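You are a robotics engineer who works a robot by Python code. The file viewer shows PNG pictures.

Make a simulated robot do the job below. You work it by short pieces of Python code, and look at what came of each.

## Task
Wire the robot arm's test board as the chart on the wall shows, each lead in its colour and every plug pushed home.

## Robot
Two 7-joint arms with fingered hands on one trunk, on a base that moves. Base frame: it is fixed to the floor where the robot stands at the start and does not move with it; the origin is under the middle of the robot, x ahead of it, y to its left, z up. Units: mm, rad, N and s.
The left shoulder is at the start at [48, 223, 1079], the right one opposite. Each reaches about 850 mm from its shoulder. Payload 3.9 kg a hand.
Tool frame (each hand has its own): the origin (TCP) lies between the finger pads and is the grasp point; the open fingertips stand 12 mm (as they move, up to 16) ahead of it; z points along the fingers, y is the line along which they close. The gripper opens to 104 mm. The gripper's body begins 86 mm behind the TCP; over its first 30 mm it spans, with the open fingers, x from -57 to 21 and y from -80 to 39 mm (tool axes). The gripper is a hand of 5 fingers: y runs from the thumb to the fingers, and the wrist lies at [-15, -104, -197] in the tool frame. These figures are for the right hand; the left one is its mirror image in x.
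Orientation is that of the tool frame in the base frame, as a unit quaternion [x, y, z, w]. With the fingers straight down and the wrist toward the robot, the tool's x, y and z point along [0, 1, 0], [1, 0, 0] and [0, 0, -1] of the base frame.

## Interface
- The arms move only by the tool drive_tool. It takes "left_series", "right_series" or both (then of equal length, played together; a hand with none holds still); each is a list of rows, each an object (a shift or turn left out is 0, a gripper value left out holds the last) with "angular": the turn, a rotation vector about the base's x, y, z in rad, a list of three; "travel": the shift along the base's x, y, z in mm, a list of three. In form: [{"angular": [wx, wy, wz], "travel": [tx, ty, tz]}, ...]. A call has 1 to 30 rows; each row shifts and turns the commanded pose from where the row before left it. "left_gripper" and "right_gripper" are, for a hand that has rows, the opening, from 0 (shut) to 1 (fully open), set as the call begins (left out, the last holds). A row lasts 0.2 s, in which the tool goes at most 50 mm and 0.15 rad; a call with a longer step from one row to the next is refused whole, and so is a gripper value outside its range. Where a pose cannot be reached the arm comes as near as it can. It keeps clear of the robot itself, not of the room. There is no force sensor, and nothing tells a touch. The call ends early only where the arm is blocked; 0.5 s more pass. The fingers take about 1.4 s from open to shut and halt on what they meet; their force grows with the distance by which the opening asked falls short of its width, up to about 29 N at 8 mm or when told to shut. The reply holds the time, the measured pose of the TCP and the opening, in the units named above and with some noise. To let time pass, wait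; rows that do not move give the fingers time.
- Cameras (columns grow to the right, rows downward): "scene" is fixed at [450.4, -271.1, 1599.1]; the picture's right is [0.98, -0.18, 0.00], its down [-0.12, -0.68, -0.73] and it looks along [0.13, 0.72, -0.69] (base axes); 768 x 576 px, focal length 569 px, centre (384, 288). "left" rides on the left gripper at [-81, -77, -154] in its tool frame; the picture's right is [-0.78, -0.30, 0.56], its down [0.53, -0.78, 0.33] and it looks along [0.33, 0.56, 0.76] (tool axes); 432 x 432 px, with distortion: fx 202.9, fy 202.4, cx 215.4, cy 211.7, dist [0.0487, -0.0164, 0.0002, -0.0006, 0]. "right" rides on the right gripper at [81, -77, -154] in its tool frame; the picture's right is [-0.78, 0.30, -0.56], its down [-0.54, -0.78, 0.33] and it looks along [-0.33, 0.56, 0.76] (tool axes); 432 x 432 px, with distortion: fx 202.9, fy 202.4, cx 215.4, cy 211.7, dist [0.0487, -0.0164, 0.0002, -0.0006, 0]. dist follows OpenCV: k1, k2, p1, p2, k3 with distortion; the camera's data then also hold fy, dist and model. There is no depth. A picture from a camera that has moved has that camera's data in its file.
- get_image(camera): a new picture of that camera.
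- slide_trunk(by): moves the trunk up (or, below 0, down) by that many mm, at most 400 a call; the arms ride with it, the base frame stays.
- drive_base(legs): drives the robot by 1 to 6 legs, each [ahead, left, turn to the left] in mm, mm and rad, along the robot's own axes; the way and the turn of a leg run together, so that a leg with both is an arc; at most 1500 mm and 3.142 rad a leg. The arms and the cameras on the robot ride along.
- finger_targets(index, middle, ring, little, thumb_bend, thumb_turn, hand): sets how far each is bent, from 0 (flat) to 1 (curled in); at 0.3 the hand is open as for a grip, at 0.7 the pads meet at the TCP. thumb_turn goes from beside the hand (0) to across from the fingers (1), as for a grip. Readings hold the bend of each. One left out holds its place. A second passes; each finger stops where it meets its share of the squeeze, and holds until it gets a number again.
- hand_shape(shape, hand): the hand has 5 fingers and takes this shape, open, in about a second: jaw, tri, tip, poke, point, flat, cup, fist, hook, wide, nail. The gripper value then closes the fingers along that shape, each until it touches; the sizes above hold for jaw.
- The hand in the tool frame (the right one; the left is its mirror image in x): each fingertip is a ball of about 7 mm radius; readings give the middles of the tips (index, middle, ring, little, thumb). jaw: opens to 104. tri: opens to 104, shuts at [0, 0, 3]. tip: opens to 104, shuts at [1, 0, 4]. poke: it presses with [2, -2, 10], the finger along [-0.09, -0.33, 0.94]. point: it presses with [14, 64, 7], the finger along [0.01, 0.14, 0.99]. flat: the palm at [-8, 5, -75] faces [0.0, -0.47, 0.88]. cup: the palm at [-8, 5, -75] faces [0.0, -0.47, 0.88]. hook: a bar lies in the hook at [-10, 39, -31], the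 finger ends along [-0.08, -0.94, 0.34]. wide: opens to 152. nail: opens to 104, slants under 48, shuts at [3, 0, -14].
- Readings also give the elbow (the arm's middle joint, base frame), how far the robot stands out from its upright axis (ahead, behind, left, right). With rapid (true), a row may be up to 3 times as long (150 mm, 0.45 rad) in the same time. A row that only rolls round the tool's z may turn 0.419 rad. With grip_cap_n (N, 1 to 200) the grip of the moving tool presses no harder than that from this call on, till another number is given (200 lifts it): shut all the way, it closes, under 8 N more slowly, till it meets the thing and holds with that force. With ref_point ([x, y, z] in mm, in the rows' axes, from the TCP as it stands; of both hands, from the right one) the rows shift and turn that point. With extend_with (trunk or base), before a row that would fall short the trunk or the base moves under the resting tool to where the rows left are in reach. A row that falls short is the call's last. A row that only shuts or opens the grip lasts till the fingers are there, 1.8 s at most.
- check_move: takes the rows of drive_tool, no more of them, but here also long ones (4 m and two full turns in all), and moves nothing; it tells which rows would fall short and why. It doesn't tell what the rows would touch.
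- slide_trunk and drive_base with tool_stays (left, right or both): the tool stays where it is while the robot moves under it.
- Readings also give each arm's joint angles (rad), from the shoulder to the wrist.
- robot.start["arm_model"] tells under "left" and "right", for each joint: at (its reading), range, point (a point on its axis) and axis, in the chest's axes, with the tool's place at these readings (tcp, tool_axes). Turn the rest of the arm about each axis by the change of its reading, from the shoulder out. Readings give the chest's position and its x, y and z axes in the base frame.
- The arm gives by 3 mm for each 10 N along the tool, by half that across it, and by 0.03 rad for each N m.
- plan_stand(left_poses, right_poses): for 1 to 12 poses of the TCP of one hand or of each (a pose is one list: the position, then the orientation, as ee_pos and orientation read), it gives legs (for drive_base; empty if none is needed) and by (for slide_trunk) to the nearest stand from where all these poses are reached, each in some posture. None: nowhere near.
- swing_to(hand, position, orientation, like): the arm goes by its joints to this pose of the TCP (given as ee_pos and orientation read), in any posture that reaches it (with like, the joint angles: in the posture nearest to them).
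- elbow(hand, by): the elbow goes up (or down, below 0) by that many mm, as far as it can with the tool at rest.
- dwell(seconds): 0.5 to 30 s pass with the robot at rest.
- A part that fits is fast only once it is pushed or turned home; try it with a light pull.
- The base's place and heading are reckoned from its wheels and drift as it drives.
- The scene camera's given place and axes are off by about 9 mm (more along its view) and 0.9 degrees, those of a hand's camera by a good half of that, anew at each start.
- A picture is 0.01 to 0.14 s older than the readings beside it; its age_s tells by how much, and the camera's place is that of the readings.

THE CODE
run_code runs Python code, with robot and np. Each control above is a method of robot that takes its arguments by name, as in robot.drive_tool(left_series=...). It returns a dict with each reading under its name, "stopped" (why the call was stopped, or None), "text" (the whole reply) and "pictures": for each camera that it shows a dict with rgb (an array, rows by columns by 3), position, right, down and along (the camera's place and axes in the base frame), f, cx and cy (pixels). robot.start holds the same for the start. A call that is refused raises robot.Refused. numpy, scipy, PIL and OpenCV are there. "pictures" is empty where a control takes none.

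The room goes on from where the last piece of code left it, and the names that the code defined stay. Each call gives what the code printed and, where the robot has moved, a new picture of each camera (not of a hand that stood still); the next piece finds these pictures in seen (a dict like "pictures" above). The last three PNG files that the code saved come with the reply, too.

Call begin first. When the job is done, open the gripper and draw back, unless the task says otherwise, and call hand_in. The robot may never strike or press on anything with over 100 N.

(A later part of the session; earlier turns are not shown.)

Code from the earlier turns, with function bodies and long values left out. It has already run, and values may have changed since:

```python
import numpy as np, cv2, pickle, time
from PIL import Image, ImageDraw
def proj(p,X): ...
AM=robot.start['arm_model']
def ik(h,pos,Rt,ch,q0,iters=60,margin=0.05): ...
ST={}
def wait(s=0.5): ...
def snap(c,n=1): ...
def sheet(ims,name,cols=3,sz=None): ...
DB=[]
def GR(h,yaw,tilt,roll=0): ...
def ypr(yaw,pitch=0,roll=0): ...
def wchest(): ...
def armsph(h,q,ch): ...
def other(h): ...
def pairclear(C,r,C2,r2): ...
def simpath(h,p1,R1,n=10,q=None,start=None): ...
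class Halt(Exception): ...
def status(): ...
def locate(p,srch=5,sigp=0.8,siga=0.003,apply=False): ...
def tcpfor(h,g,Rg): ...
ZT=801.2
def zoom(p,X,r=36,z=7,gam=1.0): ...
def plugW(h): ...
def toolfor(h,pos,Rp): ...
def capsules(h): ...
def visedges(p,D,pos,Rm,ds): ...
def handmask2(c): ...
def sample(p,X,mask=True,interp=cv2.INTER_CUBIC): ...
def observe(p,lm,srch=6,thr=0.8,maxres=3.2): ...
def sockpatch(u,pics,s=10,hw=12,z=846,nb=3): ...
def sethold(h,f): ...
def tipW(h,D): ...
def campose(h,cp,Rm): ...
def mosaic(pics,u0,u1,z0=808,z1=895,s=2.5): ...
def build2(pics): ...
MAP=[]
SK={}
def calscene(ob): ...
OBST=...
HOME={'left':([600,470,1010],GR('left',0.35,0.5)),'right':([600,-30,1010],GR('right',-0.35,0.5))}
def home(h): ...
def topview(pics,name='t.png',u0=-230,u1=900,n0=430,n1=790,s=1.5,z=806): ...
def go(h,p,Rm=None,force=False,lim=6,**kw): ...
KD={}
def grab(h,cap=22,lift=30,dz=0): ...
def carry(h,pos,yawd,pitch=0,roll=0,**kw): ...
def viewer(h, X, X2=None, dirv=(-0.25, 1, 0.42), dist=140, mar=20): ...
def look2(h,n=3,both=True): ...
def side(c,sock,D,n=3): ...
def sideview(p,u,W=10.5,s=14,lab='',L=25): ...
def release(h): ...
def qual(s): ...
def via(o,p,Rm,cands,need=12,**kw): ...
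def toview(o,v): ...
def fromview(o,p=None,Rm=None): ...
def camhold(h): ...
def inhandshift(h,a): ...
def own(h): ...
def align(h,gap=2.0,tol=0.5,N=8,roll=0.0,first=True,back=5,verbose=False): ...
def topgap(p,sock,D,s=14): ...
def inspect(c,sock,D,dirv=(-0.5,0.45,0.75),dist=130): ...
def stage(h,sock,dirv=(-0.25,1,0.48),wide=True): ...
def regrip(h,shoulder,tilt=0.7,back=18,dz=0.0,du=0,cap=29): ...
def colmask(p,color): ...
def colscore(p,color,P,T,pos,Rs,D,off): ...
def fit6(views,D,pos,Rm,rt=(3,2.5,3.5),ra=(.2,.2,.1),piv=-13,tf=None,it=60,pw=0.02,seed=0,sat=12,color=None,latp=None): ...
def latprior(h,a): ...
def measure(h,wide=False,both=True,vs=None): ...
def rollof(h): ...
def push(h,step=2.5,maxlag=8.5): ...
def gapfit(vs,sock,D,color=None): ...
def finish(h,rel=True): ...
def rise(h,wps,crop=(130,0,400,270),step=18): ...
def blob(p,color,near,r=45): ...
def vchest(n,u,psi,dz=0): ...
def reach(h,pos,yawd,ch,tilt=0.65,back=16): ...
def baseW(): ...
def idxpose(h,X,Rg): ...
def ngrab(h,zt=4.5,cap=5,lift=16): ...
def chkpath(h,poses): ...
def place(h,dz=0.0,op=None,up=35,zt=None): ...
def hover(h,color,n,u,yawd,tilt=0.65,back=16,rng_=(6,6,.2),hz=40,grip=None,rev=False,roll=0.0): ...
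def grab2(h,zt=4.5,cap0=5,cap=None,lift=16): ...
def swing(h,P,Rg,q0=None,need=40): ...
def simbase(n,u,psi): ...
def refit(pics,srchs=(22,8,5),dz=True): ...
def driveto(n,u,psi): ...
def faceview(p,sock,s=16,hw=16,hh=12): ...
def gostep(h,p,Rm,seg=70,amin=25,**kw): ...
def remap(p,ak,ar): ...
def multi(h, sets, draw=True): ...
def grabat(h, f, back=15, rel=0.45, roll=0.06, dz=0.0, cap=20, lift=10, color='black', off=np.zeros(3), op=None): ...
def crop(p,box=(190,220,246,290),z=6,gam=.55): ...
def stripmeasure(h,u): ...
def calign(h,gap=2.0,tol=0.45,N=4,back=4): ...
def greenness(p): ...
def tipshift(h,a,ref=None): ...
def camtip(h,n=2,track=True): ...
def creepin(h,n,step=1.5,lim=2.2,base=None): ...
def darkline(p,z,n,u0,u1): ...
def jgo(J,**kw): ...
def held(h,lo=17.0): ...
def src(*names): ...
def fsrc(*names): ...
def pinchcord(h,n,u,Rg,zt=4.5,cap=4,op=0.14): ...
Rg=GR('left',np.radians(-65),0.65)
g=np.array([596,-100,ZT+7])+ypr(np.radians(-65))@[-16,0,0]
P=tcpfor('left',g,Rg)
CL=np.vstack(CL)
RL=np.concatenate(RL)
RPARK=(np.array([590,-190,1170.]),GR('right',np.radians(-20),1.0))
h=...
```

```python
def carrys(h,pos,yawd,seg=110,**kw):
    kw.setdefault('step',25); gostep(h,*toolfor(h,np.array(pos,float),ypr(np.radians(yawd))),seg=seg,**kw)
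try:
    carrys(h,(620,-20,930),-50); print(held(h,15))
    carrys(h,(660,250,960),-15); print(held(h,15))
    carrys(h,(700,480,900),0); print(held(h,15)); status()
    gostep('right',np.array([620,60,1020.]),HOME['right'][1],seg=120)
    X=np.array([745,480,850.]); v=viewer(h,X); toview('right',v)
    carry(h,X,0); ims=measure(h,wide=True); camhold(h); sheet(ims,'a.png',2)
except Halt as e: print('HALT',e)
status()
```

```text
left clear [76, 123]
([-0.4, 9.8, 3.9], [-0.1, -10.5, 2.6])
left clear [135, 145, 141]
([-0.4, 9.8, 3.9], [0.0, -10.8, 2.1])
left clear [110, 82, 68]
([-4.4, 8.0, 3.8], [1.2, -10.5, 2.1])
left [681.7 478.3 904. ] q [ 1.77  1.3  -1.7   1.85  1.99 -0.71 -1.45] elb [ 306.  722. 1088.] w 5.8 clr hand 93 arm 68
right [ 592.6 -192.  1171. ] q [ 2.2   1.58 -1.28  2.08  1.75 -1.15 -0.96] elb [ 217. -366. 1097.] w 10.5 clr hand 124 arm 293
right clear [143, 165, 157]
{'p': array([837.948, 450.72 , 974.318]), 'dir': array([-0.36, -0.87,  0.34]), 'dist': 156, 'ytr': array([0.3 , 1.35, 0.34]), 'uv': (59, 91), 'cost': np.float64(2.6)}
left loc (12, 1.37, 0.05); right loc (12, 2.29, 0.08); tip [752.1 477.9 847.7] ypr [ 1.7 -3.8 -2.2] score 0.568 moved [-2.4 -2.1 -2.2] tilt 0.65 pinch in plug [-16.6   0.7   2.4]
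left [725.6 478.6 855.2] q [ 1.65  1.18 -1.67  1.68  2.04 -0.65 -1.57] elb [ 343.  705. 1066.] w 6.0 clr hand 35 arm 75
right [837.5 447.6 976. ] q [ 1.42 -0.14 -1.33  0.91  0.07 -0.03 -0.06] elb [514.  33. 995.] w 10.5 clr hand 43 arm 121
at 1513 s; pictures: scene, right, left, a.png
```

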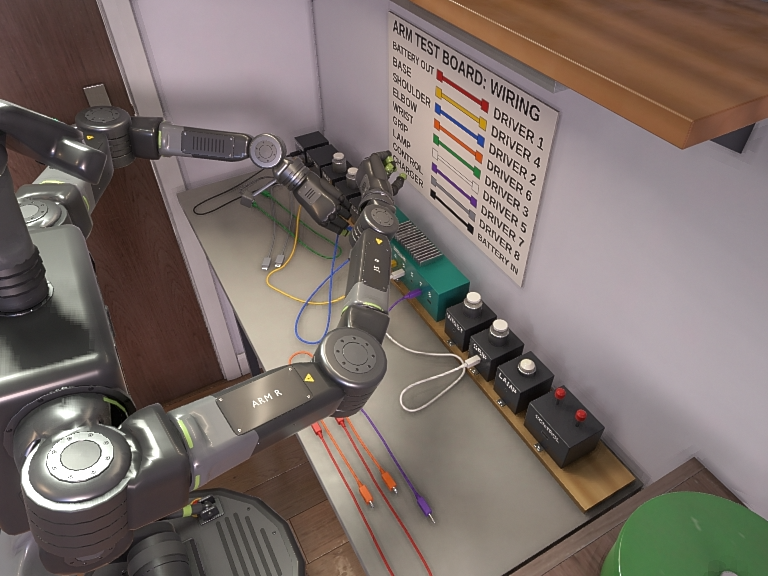

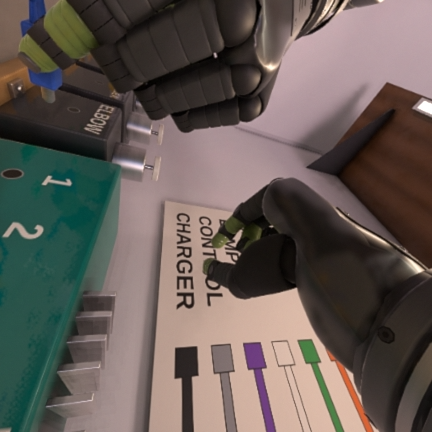

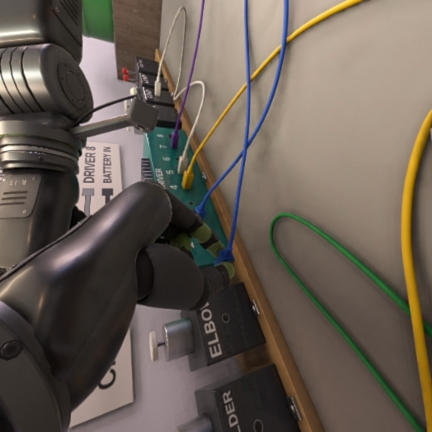

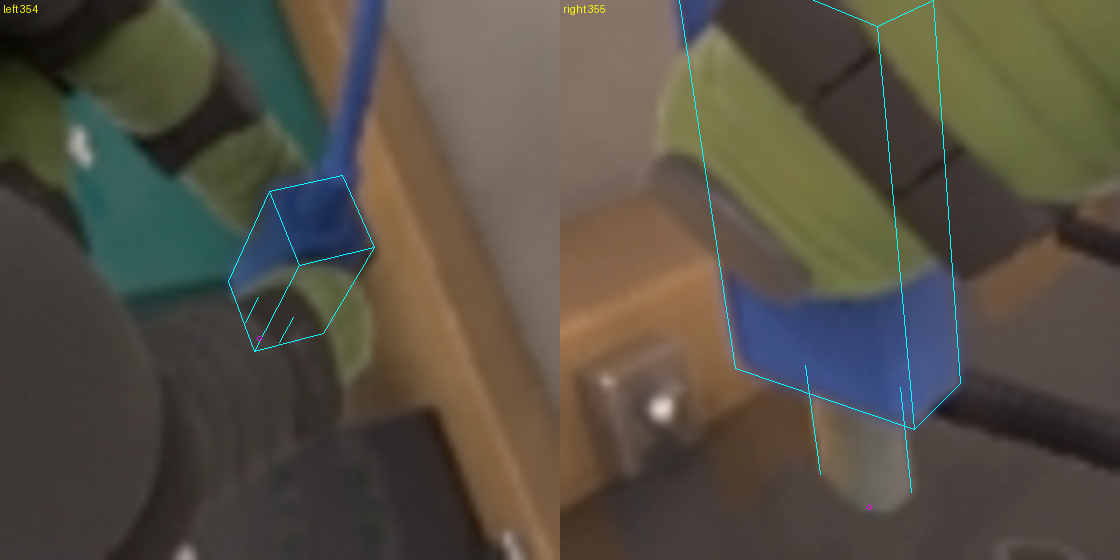

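```python
try:
    D=KD[h]['D']; KD[h]['sock']='shoulder'; S_=SK['shoulder']
    carry(h,np.array([738,540,850.]),0); carry(h,S_-[D['P']+11,0,0],0,step=12)
    ims=own(h); ims+=measure(h); 
    sheet(ims,'a.png',3)
except Halt as e: print('HALT',e)
status()
```

```text
left loc (9, 1.43, 0.06); tip [759.9 591.1 846.9] ypr [ 0.2 -0.4  0.2] moved [ 2.2  0.3 -0.1] in-hand px [-0.77  0.56  0.82]
left loc (9, 1.43, 0.06); right loc (12, 2.22, 0.08); tip [760.2 588.9 847.7] ypr [-3.7  0.3  1.2] score 0.55 moved [ 0.4 -2.1  0.7] tilt 0.71 pinch in plug [-16.5   0.7   2.7]
left [730.7 591.9 853. ] q [ 1.57  1.27 -1.58  1.44  2.28 -0.83 -2.03] elb [ 315.  716. 1061.] w 5.5 clr hand 38 arm 63
right [837.6 447.5 976. ] q [ 1.42 -0.14 -1.33  0.91  0.08 -0.03 -0.06] elb [518.  28. 994.] w 10.5 clr hand 43 arm 120
at 1516 s; pictures: scene, left, a.png
```

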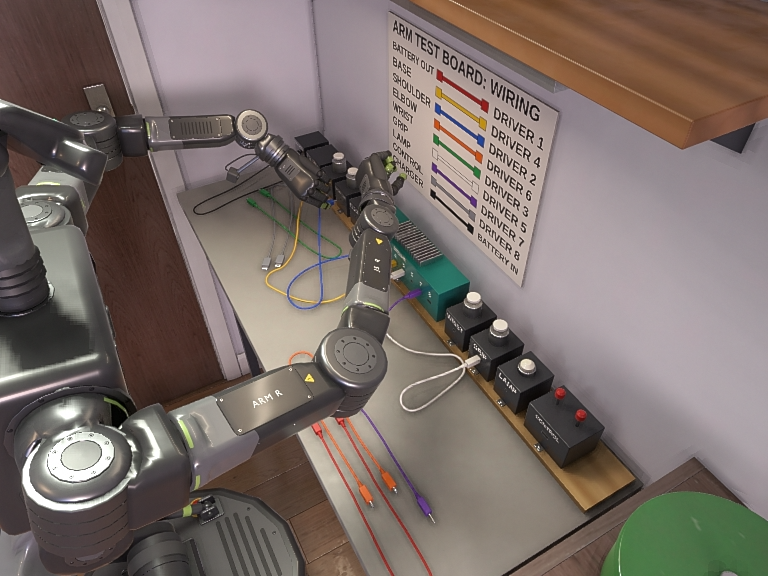

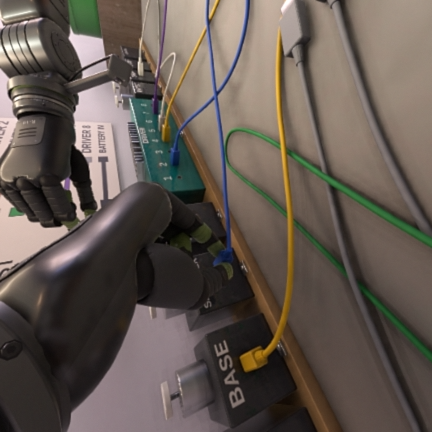

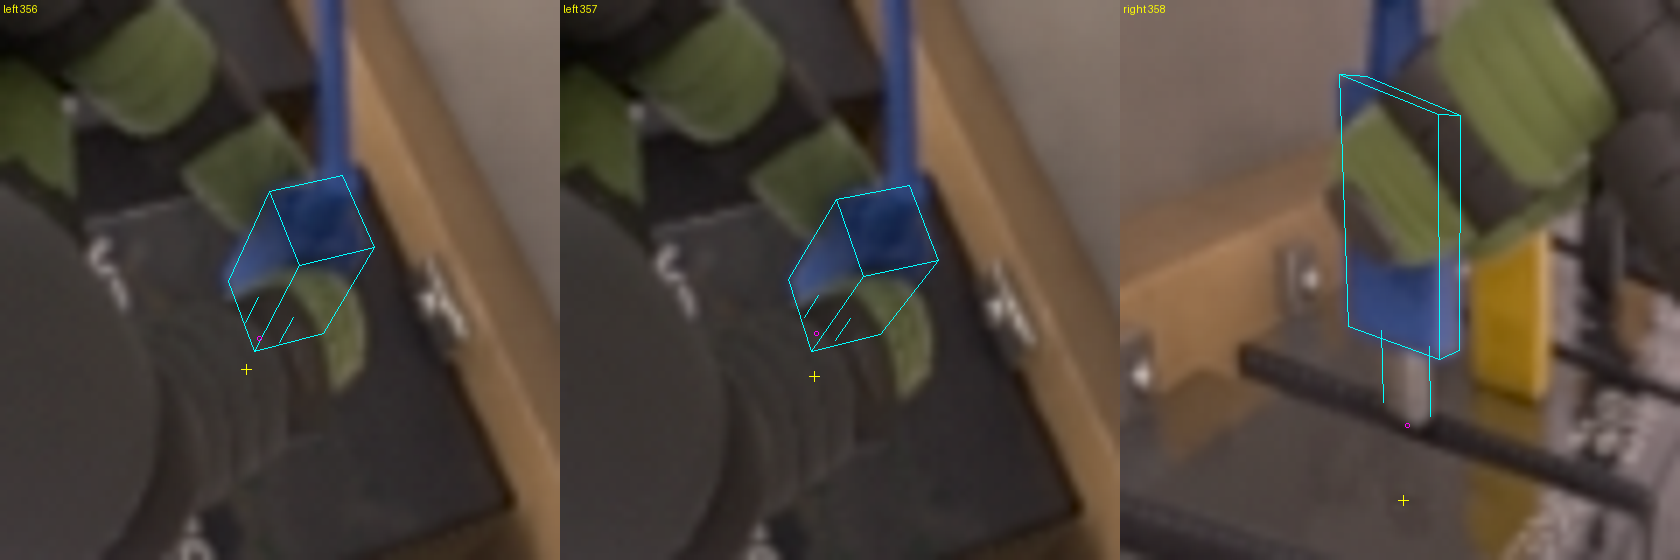

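```python
try:
    align(h,gap=3,roll=rollof(h),tol=1.0,N=3); ims=measure(h); align(h,gap=2,first=False); ims+=measure(h)
    sheet(ims,'a.png',2)
except Halt as e: print('HALT',e)
status()
```

```text
align [[3.3, -0.0, -0.3], [-0.4, 0.3, 2.2], [1.2, -0.0, -2.0], [-0.8, -0.6, -0.9]] [-0.4 -0.   1. ]
left loc (12, 1.83, 0.06); right loc (12, 2.28, 0.08); tip [765.6 590.8 845.9] ypr [0.4 0.9 1.8] score 0.559 moved [-1.2  0.2  0.5] tilt 0.70 pinch in plug [-17.    0.2   2.6]
align [[-3.0, -0.5, -0.4], [-0.7, -0.8, 0.9], [-0.1, 0.2, -0.7], [0.1, 0.7, 0.4], [0.9, -0.8, -0.2], [-0.1, -0.7, 0.8], [0.4, -0.1, -0.7]] [0.5 0.9 1.9]
left loc (5, 2.35, 0.05); right loc (12, 2.27, 0.08); tip [768.6 591.5 845.7] ypr [0.1 0.3 1.4] score 0.569 moved [-0.8  0.3 -0.2] tilt 0.70 pinch in plug [-16.7   0.1   2.5]
left [741.1 592.2 850.9] q [ 1.54  1.25 -1.56  1.43  2.24 -0.78 -1.96] elb [ 320.  713. 1066.] w 5.3 clr hand 30 arm 64
right [837.7 448.3 975.8] q [ 1.41 -0.14 -1.32  0.9   0.07 -0.02 -0.06] elb [514.  30. 992.] w 10.5 clr hand 44 arm 120
at 1537 s; pictures: scene, left, a.png
```

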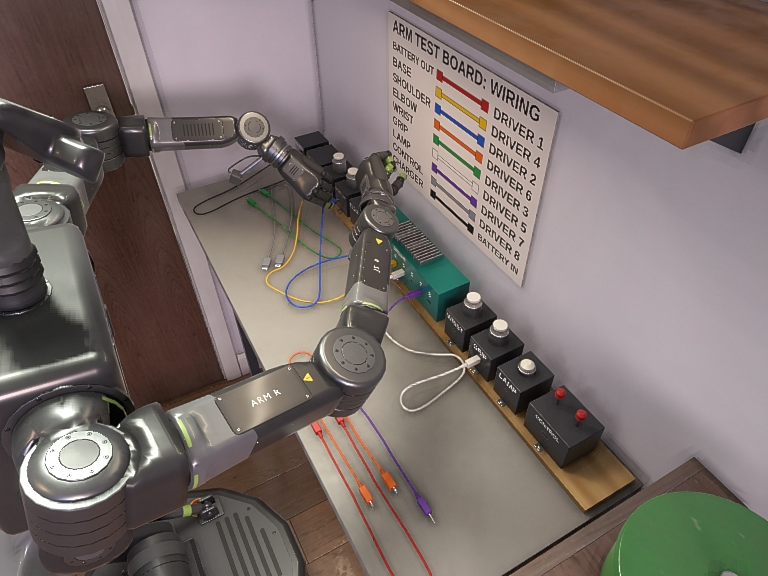

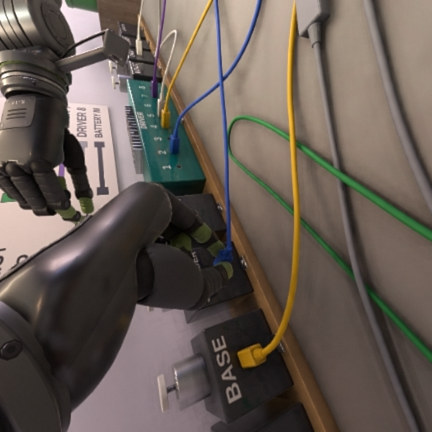

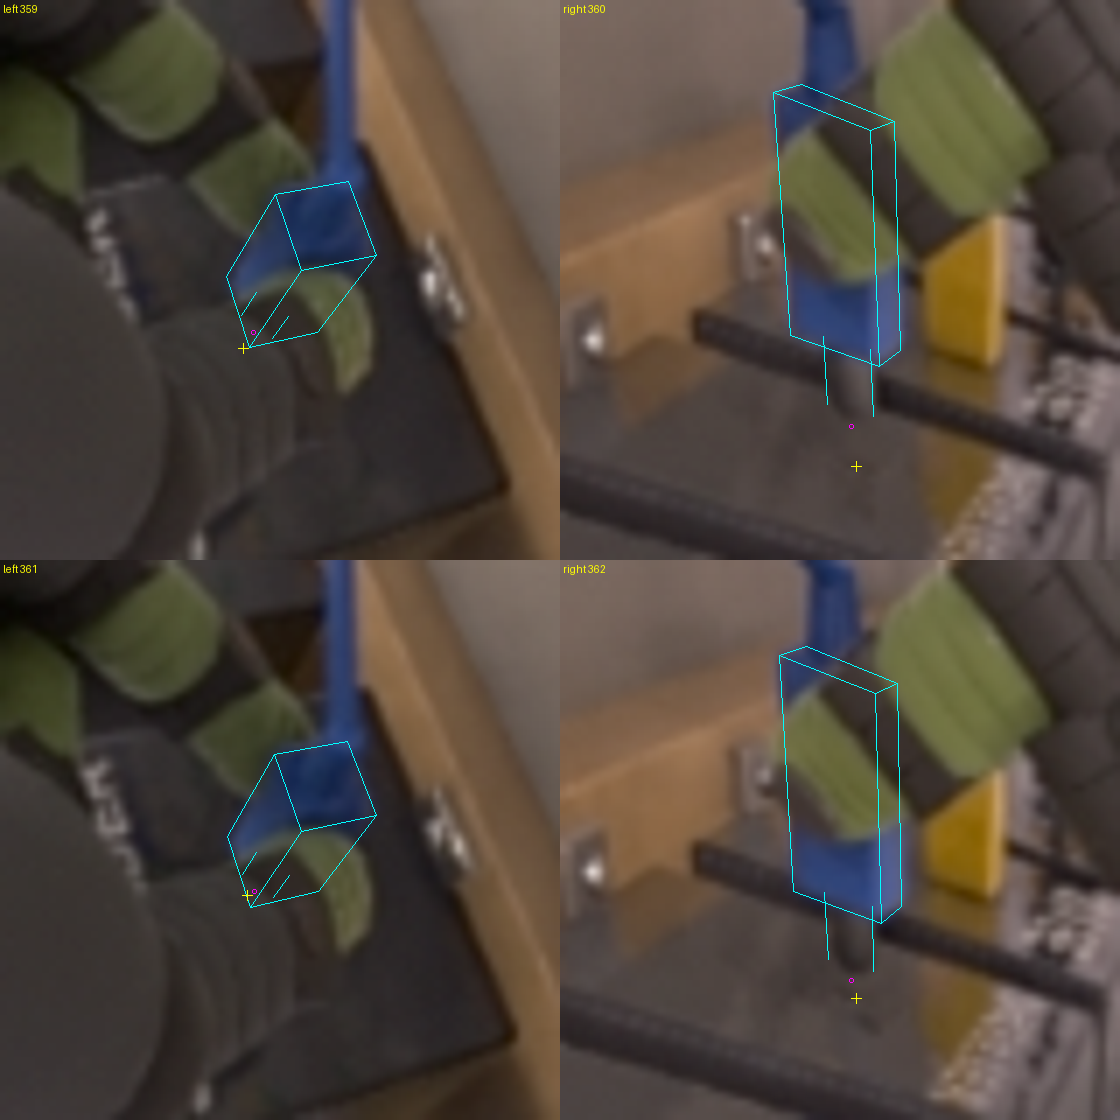

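```python
try:
    ok=push(h); sheet([side('right','shoulder',D)],'a.png')
except Halt as e: print('HALT',e)
status()
```

```text
push True (x,lag,finger n,z) [(-8.6, -0.4, 0.5, 0.3), (-9.7, 3.3, 0.5, 0.3), (-7.2, 2.2, -0.6, 0.3), (-6.2, 4.1, -0.2, 0.8), (-3.3, 3.6, -0.2, 0.8), (-3.2, 5.5, -0.8, -0.2), (-0.2, 4.9, -0.8, -0.2), (0.2, 6.5, -0.8, -0.2), (0.4, 8.6, -0.6, 0.3)] lat [0.3 1. ] [-0.9, 10.2, 4.0] [-0.9, -8.9, 1.6]
left [754.1 593.  852.4] q [ 1.59  1.2  -1.61  1.35  2.27 -0.81 -1.99] elb [ 340.  707. 1064.] w 4.8 clr hand 17 arm 72
right [836.4 448.1 976.7] q [ 1.42 -0.14 -1.33  0.9   0.08 -0.02 -0.06] elb [514.  30. 996.] w 10.5 clr hand 46 arm 122
at 1543 s; pictures: scene, left, a.png
```

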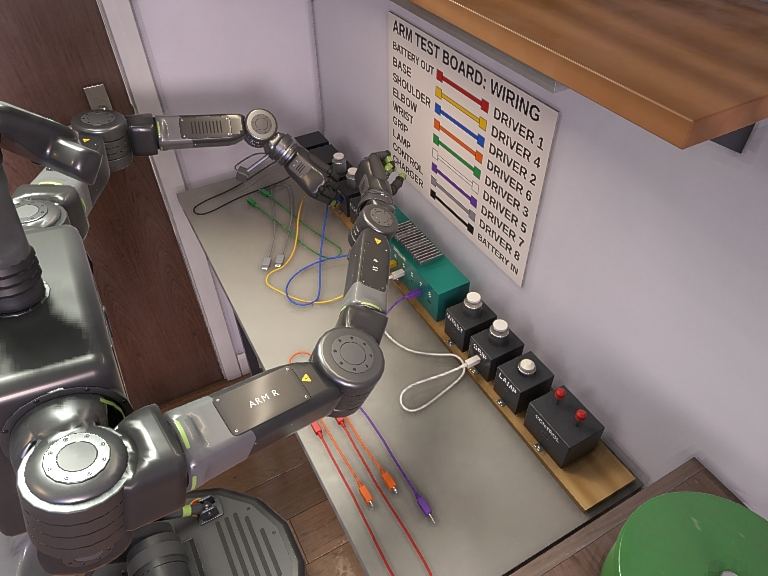

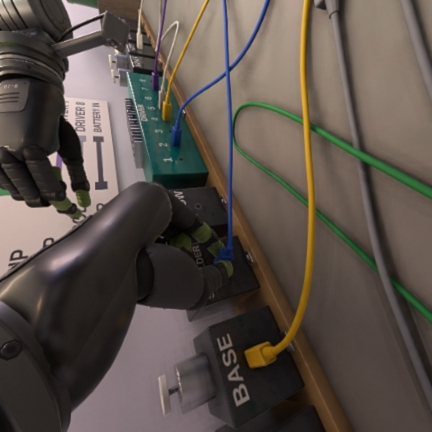

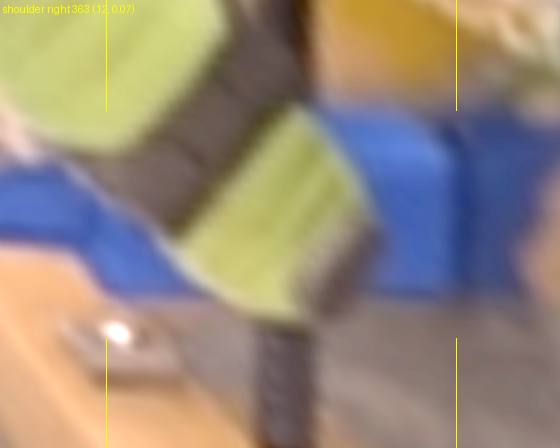

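```python
try:
    release(h); im=side('right','shoulder',D); gapfit([DB[-1]],'shoulder',D,'blue'); sheet([im],'a.png')
    fromview('right'); gostep('left',np.array(HOME['left'][0],float),HOME['left'][1],seg=120); wait(0.6)
    pl,pr=snap('left',2),snap('right',2)
    topview([pl,pr],'t.png',s=1.7)
except Halt as e: print('HALT',e)
status()
```

```text
shoulder gap 0.4 [ 2.7 -0.1  8.1] 0.612
left clear [59, 62]
left [ 601.4  470.7 1010.5] q [ 1.97  1.41 -1.47  2.15  1.73 -1.07 -0.61] elb [ 270.  732. 1101.] w 18.4 clr hand 177 arm 62
right [ 601.   -30.7 1009.4] q [ 2.03  1.26 -1.53  2.24  1.58 -1.05 -0.32] elb [ 318. -342. 1119.] w 10.5 clr hand 179 arm 230
at 1555 s; pictures: scene, right, left, a.png, t.png
```

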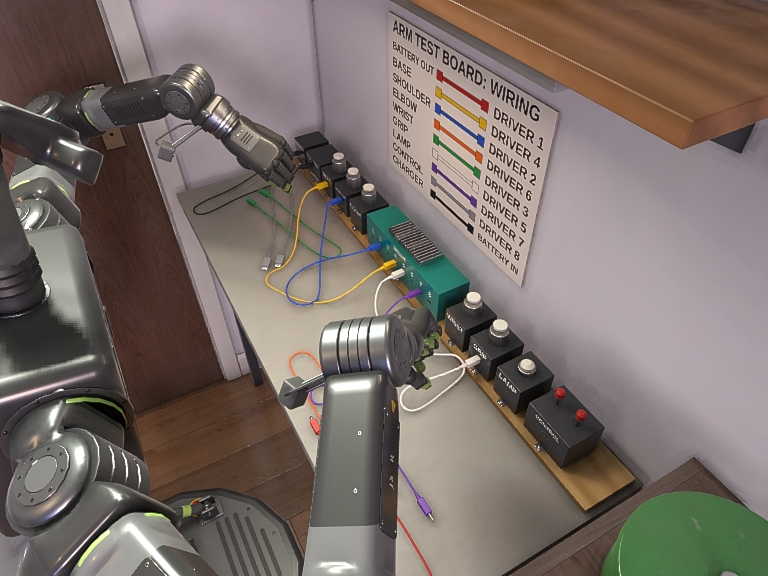

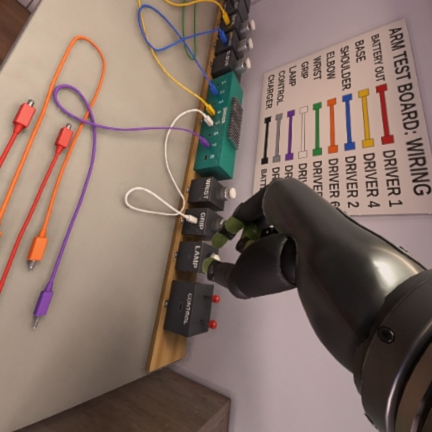

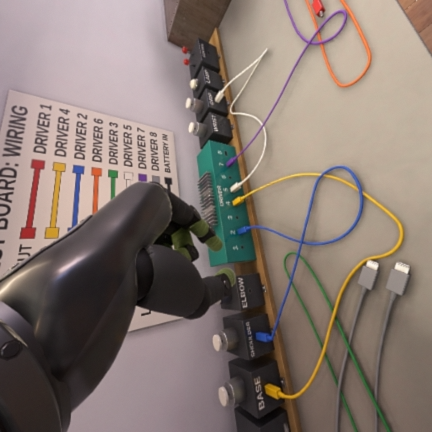

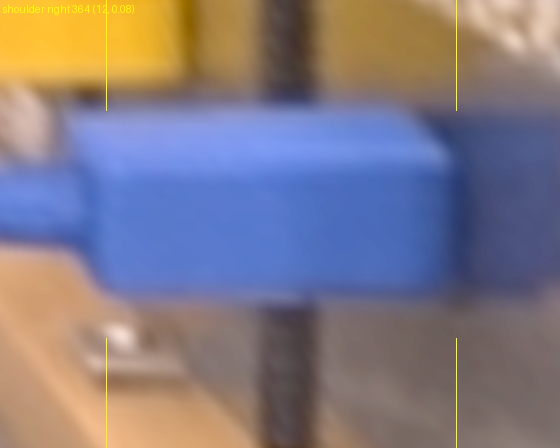

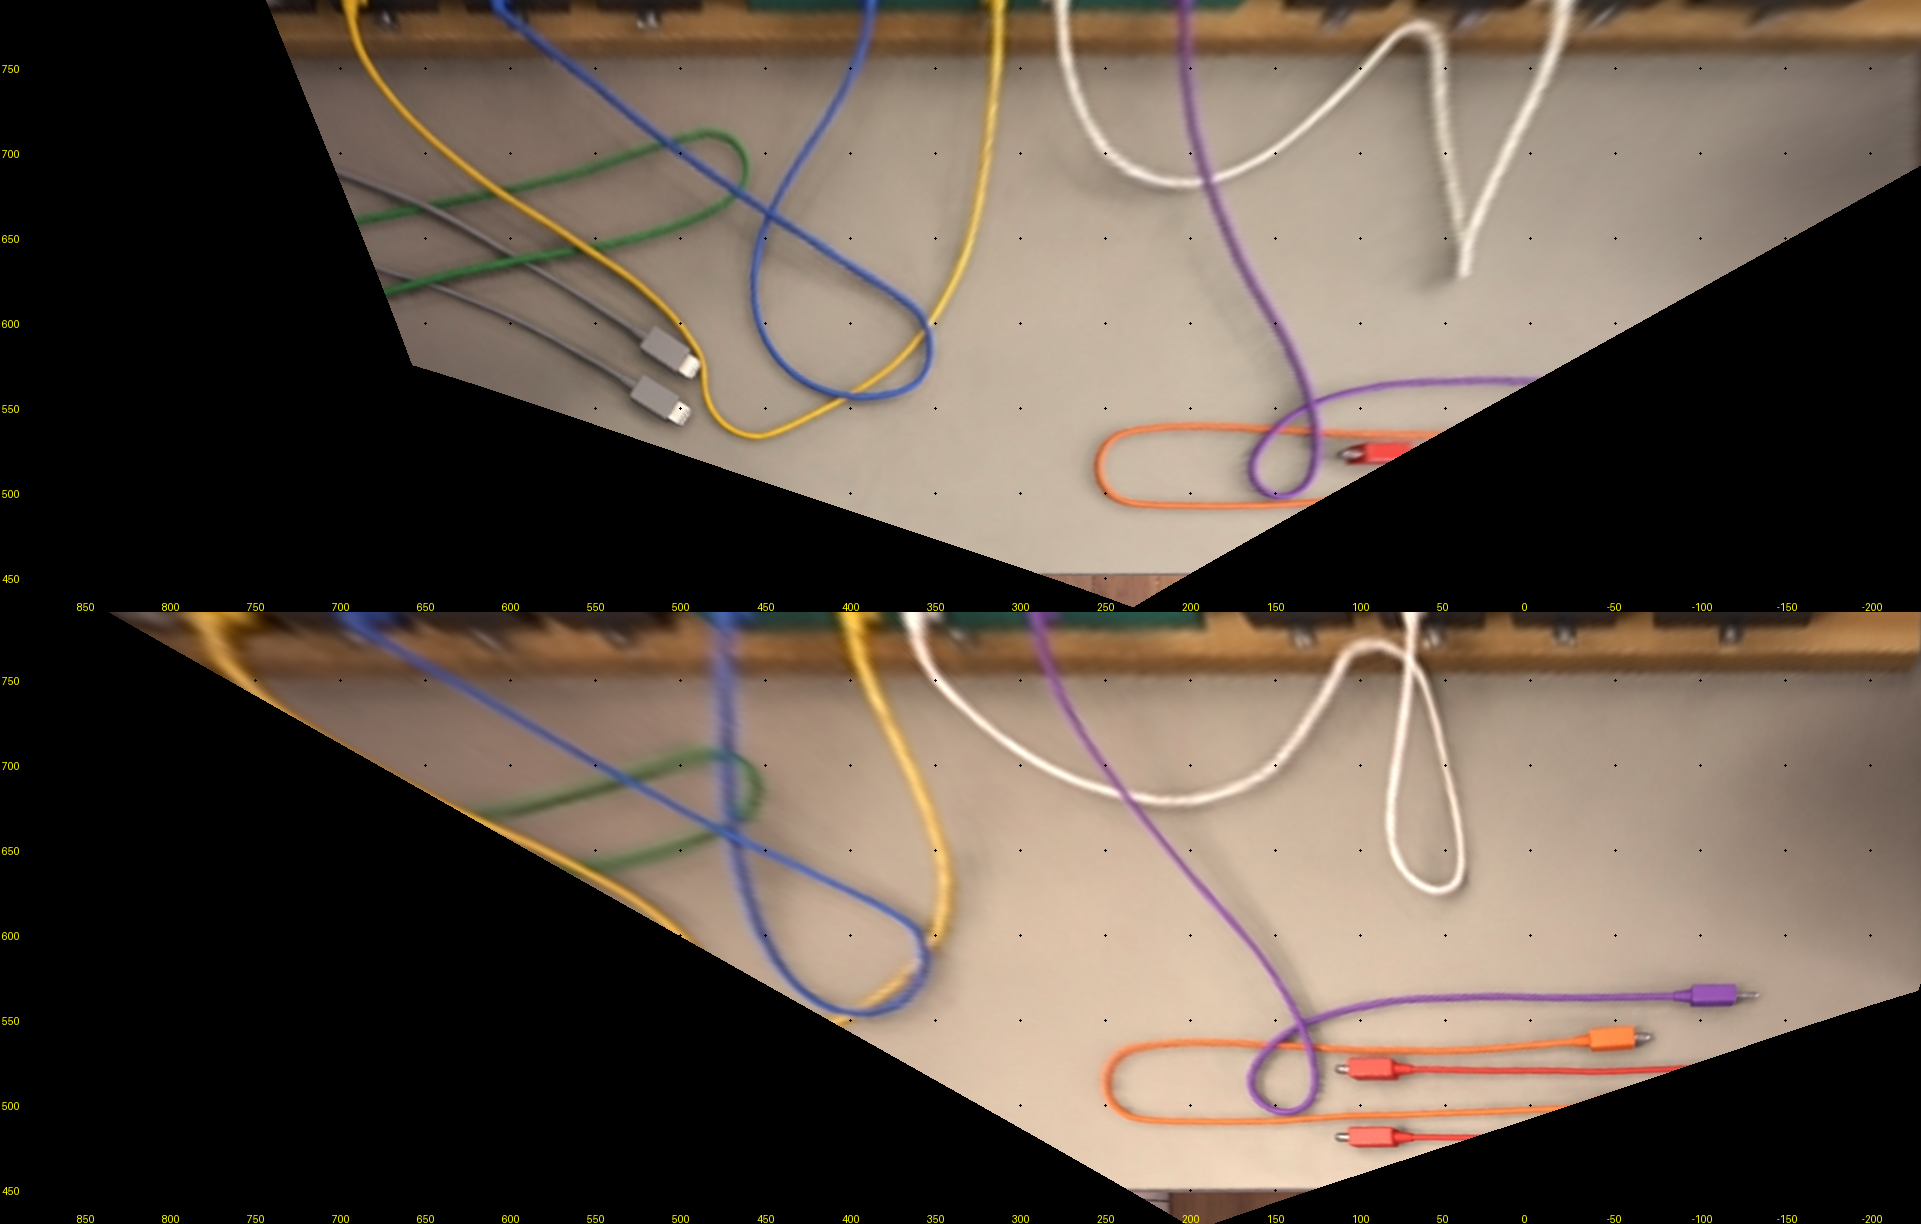

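```python
h='right'
try:
    Rg=GR(h,np.radians(-90),0.65); g=np.array([565,-105,ZT+7]); P=tcpfor(h,g,Rg)
    print(chkpath(h,[(P+[0,0,100],Rg),(P,Rg)])[:200])
    gostep(h,P+[0,0,95],Rg,seg=110)
    im=hover(h,'purple',565,-121,-90); sheet([im],'a.png')
except Halt as e: print('HALT',e)
status()
```

```text
every row is in reach
right clear [176, 155, 137, 116, 96]
seen [ 565.7 -119.7  805.8] -90.0 score 0.31
left [ 601.5  470.5 1010.1] q [ 2.02  1.41 -1.48  2.15  1.74 -1.08 -0.6 ] elb [ 269.  730. 1097.] w 18.4 clr hand 176 arm 61
right [ 565.8 -103.5  850.6] q [ 1.75  0.95 -1.86  2.41  0.66 -1.87  1.21] elb [ 412. -290. 1077.] w 19.7 clr hand 49 arm 141
at 1564 s; pictures: scene, right, a.png
```

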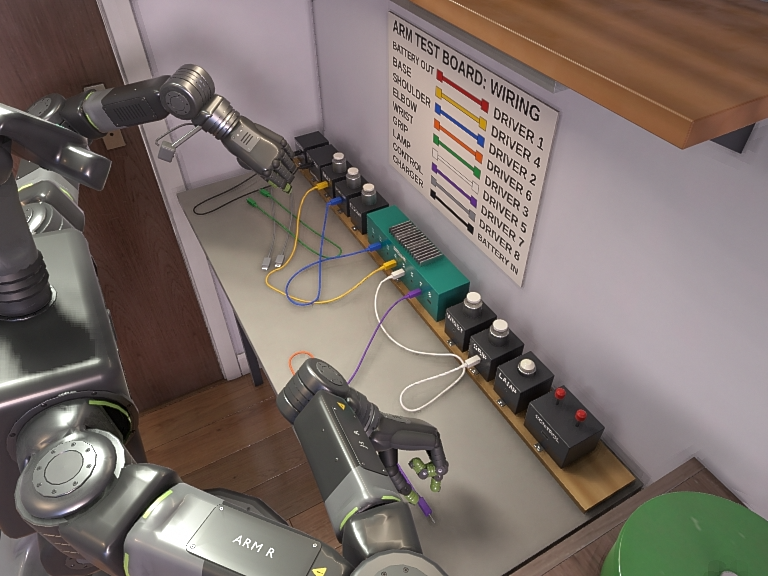

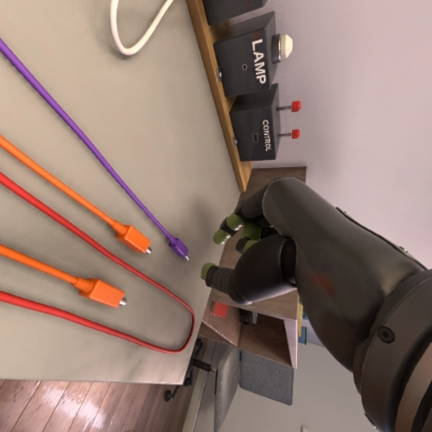

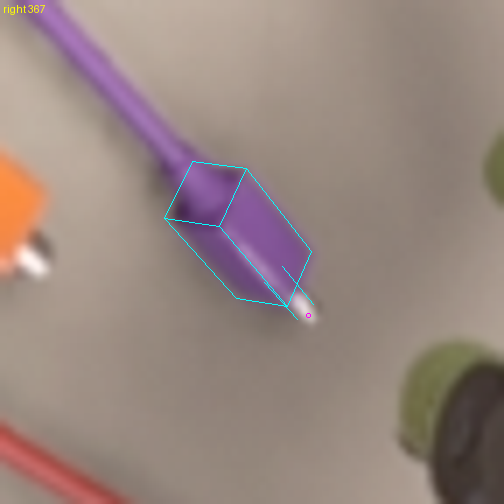

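```python
try:
    im=grab(h,cap=27); sheet([im],'a.png')
except Halt as e: print('HALT',e)
status()
```

```text
tips [[584.0, -104.2, 808.4], [548.7, -104.7, 809.6]] want [ 565.6 -103.7  805.8]
closed 2.7 2.2 [[579.3, -105.4, 806.1], [563.0, -104.7, 809.6]]
lifted 3.5 [1.7, 11.3, 5.6] [0.2, -8.3, 1.6]
left [ 601.5  470.5 1010.1] q [ 2.02  1.41 -1.48  2.15  1.74 -1.08 -0.6 ] elb [ 269.  730. 1097.] w 18.4 clr hand 176 arm 61
right [ 567.  -102.9  839.4] q [ 1.72  0.93 -1.88  2.4   0.62 -1.88  1.23] elb [ 418. -289. 1071.] w 3.5 clr hand 38 arm 134
at 1571 s; pictures: scene, right, a.png
```

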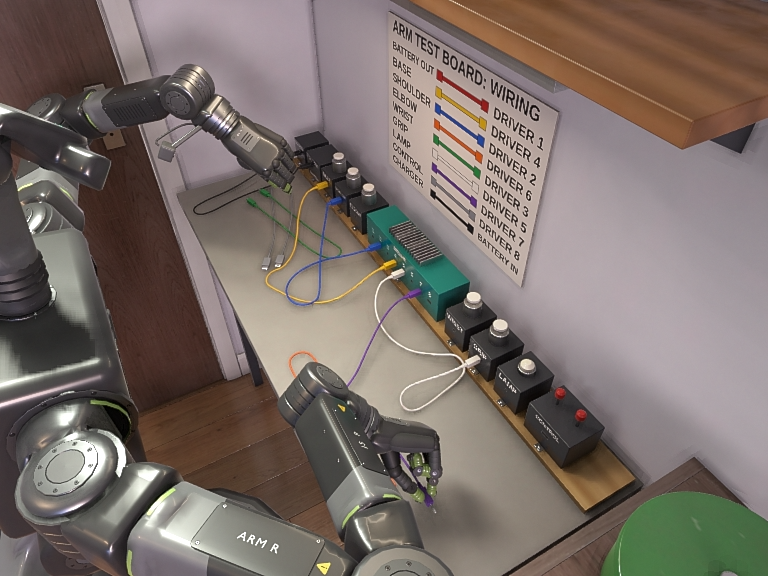

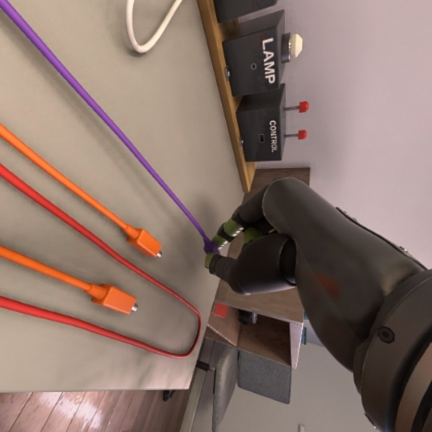

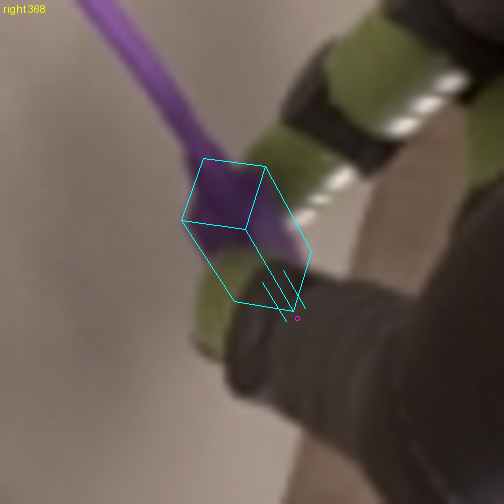

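```python
try:
    carrys(h,(620,-150,880),-55); carrys(h,(690,-140,900),-10); print(held(h,14))
    gostep('left',np.array([620,330,1010.]),HOME['left'][1],seg=120)
    ims=stage(h,'lamp'); sheet(ims,'a.png',2)
except Halt as e: print('HALT',e)
status()
```

```text
right clear [44, 60, 72]
right clear [79, 85, 88, 74]
([1.4, 10.3, 4.8], [-0.4, -8.7, 2.7])
left clear [85, 130]
{'p': array([840.388, -15.513, 961.951]), 'dir': array([-0.25,  0.83,  0.5 ]), 'dist': 165, 'ytr': array([-0.44,  1.17, -0.28]), 'uv': (52, 125), 'cost': np.float64(2.2)}
right loc (6, 0.77, 0.05); left loc None; tip [760.  -24.7 845.5] ypr [-2.4  0.9 -1.2] score 0.543 moved [ 1.3 -4.1 -1.1] tilt 0.66 pinch in plug [-16.6  -1.    3.8]
left [841.  -17.  962.6] q [ 1.89 -0.06 -2.18  0.94  1.12  0.4  -0.19] elb [ 526.  372. 1123.] w 18.4 clr hand 34 arm 143
right [728.3 -23.  852.4] q [ 1.84  1.05 -1.92  1.8   1.85 -0.46 -1.23] elb [ 387. -310. 1090.] w 3.1 clr hand 39 arm 81
left [841.  -17.  962.6] q [ 1.89 -0.06 -2.18  0.94  1.12  0.4  -0.19] elb [ 526.  372. 1123.] w 18.4 clr hand 34 arm 143
right [728.3 -23.  852.4] q [ 1.84  1.05 -1.92  1.8   1.85 -0.46 -1.23] elb [ 387. -310. 1090.] w 3.1 clr hand 39 arm 81
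at 1590 s; pictures: scene, right, left, a.png
```

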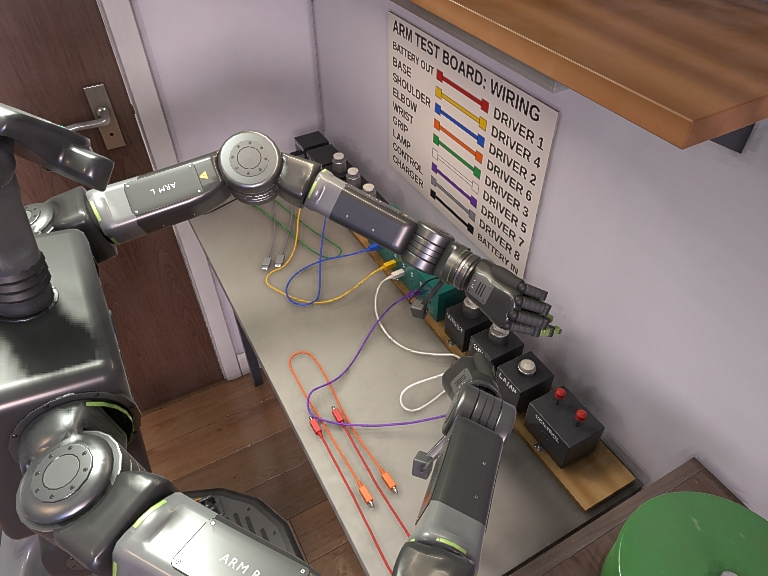

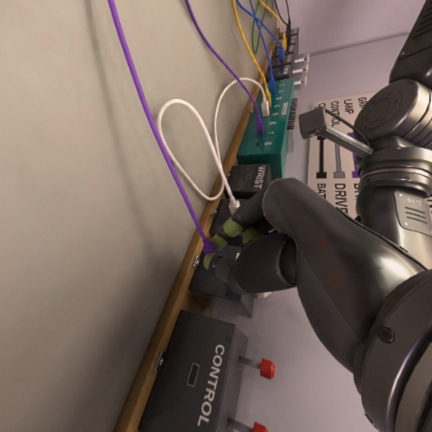

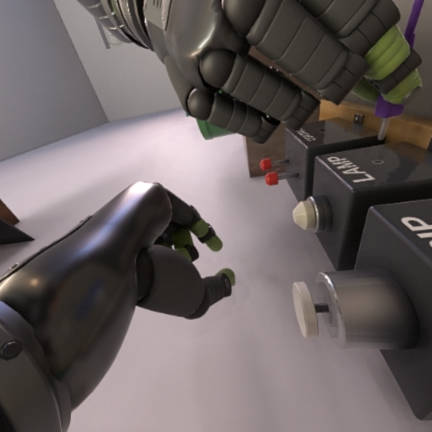

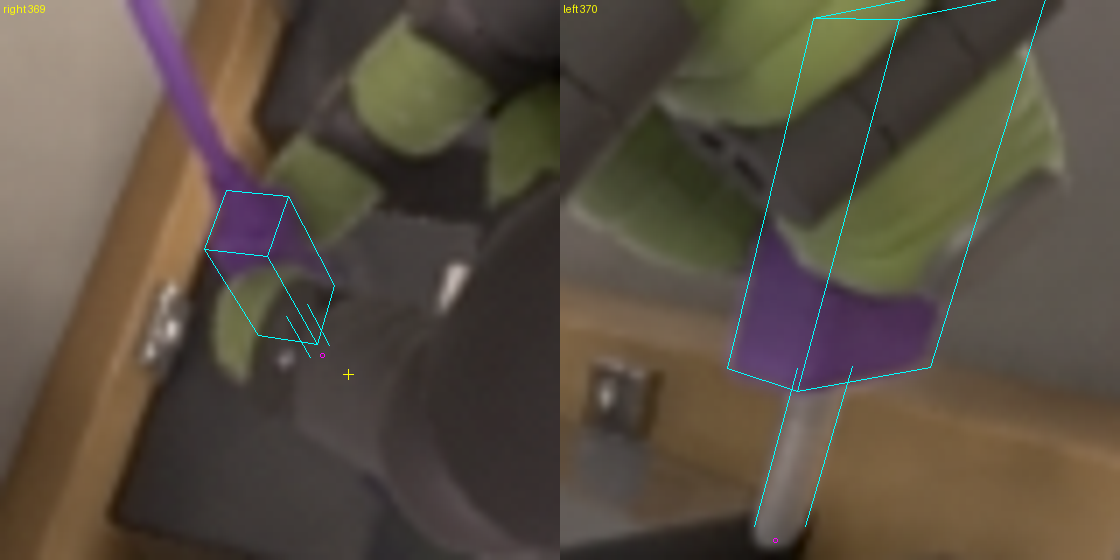

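```python
fsrc('locate','look2','observe')
b=DB[-1]; print(b['cam'],proj(b,SK['lamp']))
print([(l.get('name'),np.round(l['X']).tolist(),o) for l in MAP for o in [observe(b,l,6,thr=0.6)] if o])
im=zoom(b,SK['lamp'],r=40,z=8); d=ImageDraw.Draw(im); uv=proj(b,SK['lamp']); x,y=(uv[0]-int(uv[0])+40+.5)*8,(uv[1]-int(uv[1])+40+.5)*8; d.line([x-8,y,x+8,y],fill=(255,255,0)); d.line([x,y-8,x,y+8],fill=(255,255,0)); im.save('a.png')
```

```text
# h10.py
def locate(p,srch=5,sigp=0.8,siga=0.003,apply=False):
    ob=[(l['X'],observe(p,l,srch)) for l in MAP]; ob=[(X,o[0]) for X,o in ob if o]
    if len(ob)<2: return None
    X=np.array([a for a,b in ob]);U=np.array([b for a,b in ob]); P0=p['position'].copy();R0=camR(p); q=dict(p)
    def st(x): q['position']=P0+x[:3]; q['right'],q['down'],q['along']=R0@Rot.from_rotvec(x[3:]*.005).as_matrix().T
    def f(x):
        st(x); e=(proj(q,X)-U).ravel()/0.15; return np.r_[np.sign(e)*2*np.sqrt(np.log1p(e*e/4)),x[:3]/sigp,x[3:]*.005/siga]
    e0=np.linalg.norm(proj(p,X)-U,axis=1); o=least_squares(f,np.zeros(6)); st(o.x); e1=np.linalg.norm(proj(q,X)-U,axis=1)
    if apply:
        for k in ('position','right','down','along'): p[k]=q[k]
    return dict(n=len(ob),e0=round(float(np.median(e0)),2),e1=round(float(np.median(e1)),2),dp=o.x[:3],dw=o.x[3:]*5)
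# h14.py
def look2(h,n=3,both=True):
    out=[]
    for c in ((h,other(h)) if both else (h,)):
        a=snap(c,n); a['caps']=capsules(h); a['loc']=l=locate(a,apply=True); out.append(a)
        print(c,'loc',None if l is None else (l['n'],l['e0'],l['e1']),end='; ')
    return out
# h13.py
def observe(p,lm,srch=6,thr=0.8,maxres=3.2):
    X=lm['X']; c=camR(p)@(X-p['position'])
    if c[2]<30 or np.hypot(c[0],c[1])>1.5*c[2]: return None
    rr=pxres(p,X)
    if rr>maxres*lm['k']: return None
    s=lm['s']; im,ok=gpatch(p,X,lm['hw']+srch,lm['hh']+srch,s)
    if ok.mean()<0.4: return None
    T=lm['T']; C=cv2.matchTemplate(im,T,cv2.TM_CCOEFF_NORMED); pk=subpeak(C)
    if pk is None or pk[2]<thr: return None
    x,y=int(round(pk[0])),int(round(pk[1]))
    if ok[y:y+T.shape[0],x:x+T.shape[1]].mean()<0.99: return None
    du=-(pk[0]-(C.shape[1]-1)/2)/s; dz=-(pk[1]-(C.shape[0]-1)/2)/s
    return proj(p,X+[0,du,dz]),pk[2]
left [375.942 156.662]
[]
at 1590 s; pictures: a.png
```

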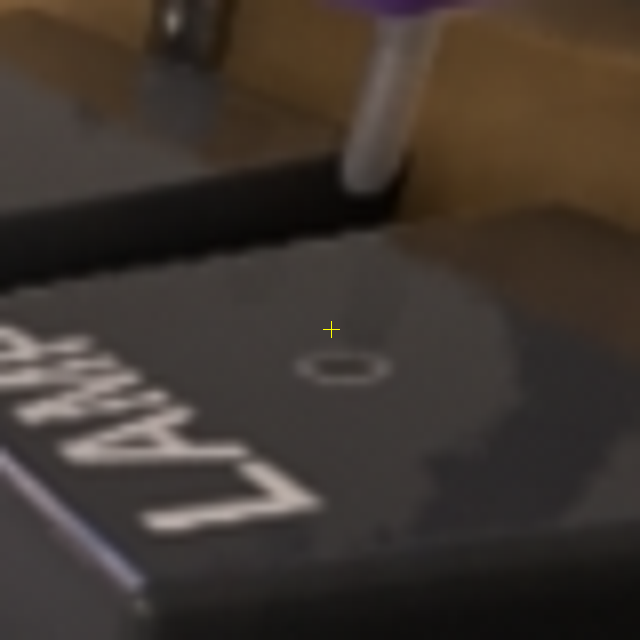

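```python
def locate2(a):
    l=locate(a,apply=True)
    if l is None or l['n']<3:
        l2=locate(a,srch=14,sigp=1.5,siga=0.006,apply=True)
        if l2 is not None: l=locate(a,apply=True) or l2
    return l
def look2(h,n=3,both=True):
    out=[]
    for c in ((h,other(h)) if both else (h,)):
        a=snap(c,n); a['caps']=capsules(h); a['loc']=l=locate2(a); out.append(a)
        print(c,'loc',None if l is None else (l['n'],l['e0'],l['e1']),end='; ')
    return out
def side(c,sock,D,n=3):
    b=snap(c,n); b['loc']=locate2(b); return sideview(b,SK[sock][1],D['W'],lab=sock,L=D['L'])
def mark(b,X,r=40,z=7,gam=1.0):
    im=zoom(b,X,r=r,z=z,gam=gam); d=ImageDraw.Draw(im); uv=proj(b,X); x,y=(uv[0]-int(uv[0])+r+.5)*z,(uv[1]-int(uv[1])+r+.5)*z; d.line([x-8,y,x+8,y],fill=(255,255,0)); d.line([x,y-8,x,y+8],fill=(255,255,0)); return im
ims=measure(h,wide=True); b=DB[-1]
sheet(ims+[mark(b,SK['lamp'])],'a.png',3)
```

```text
right loc (6, 0.79, 0.05); left loc (4, 0.14, 0.13); tip [756.9 -26.8 845.9] ypr [-4.  -0.4 -4. ] score 0.58 moved [-3.1 -2.   0.5] tilt 0.66 pinch in plug [-13.6   0.3   2.7]
at 1590 s; pictures: scene, a.png
```

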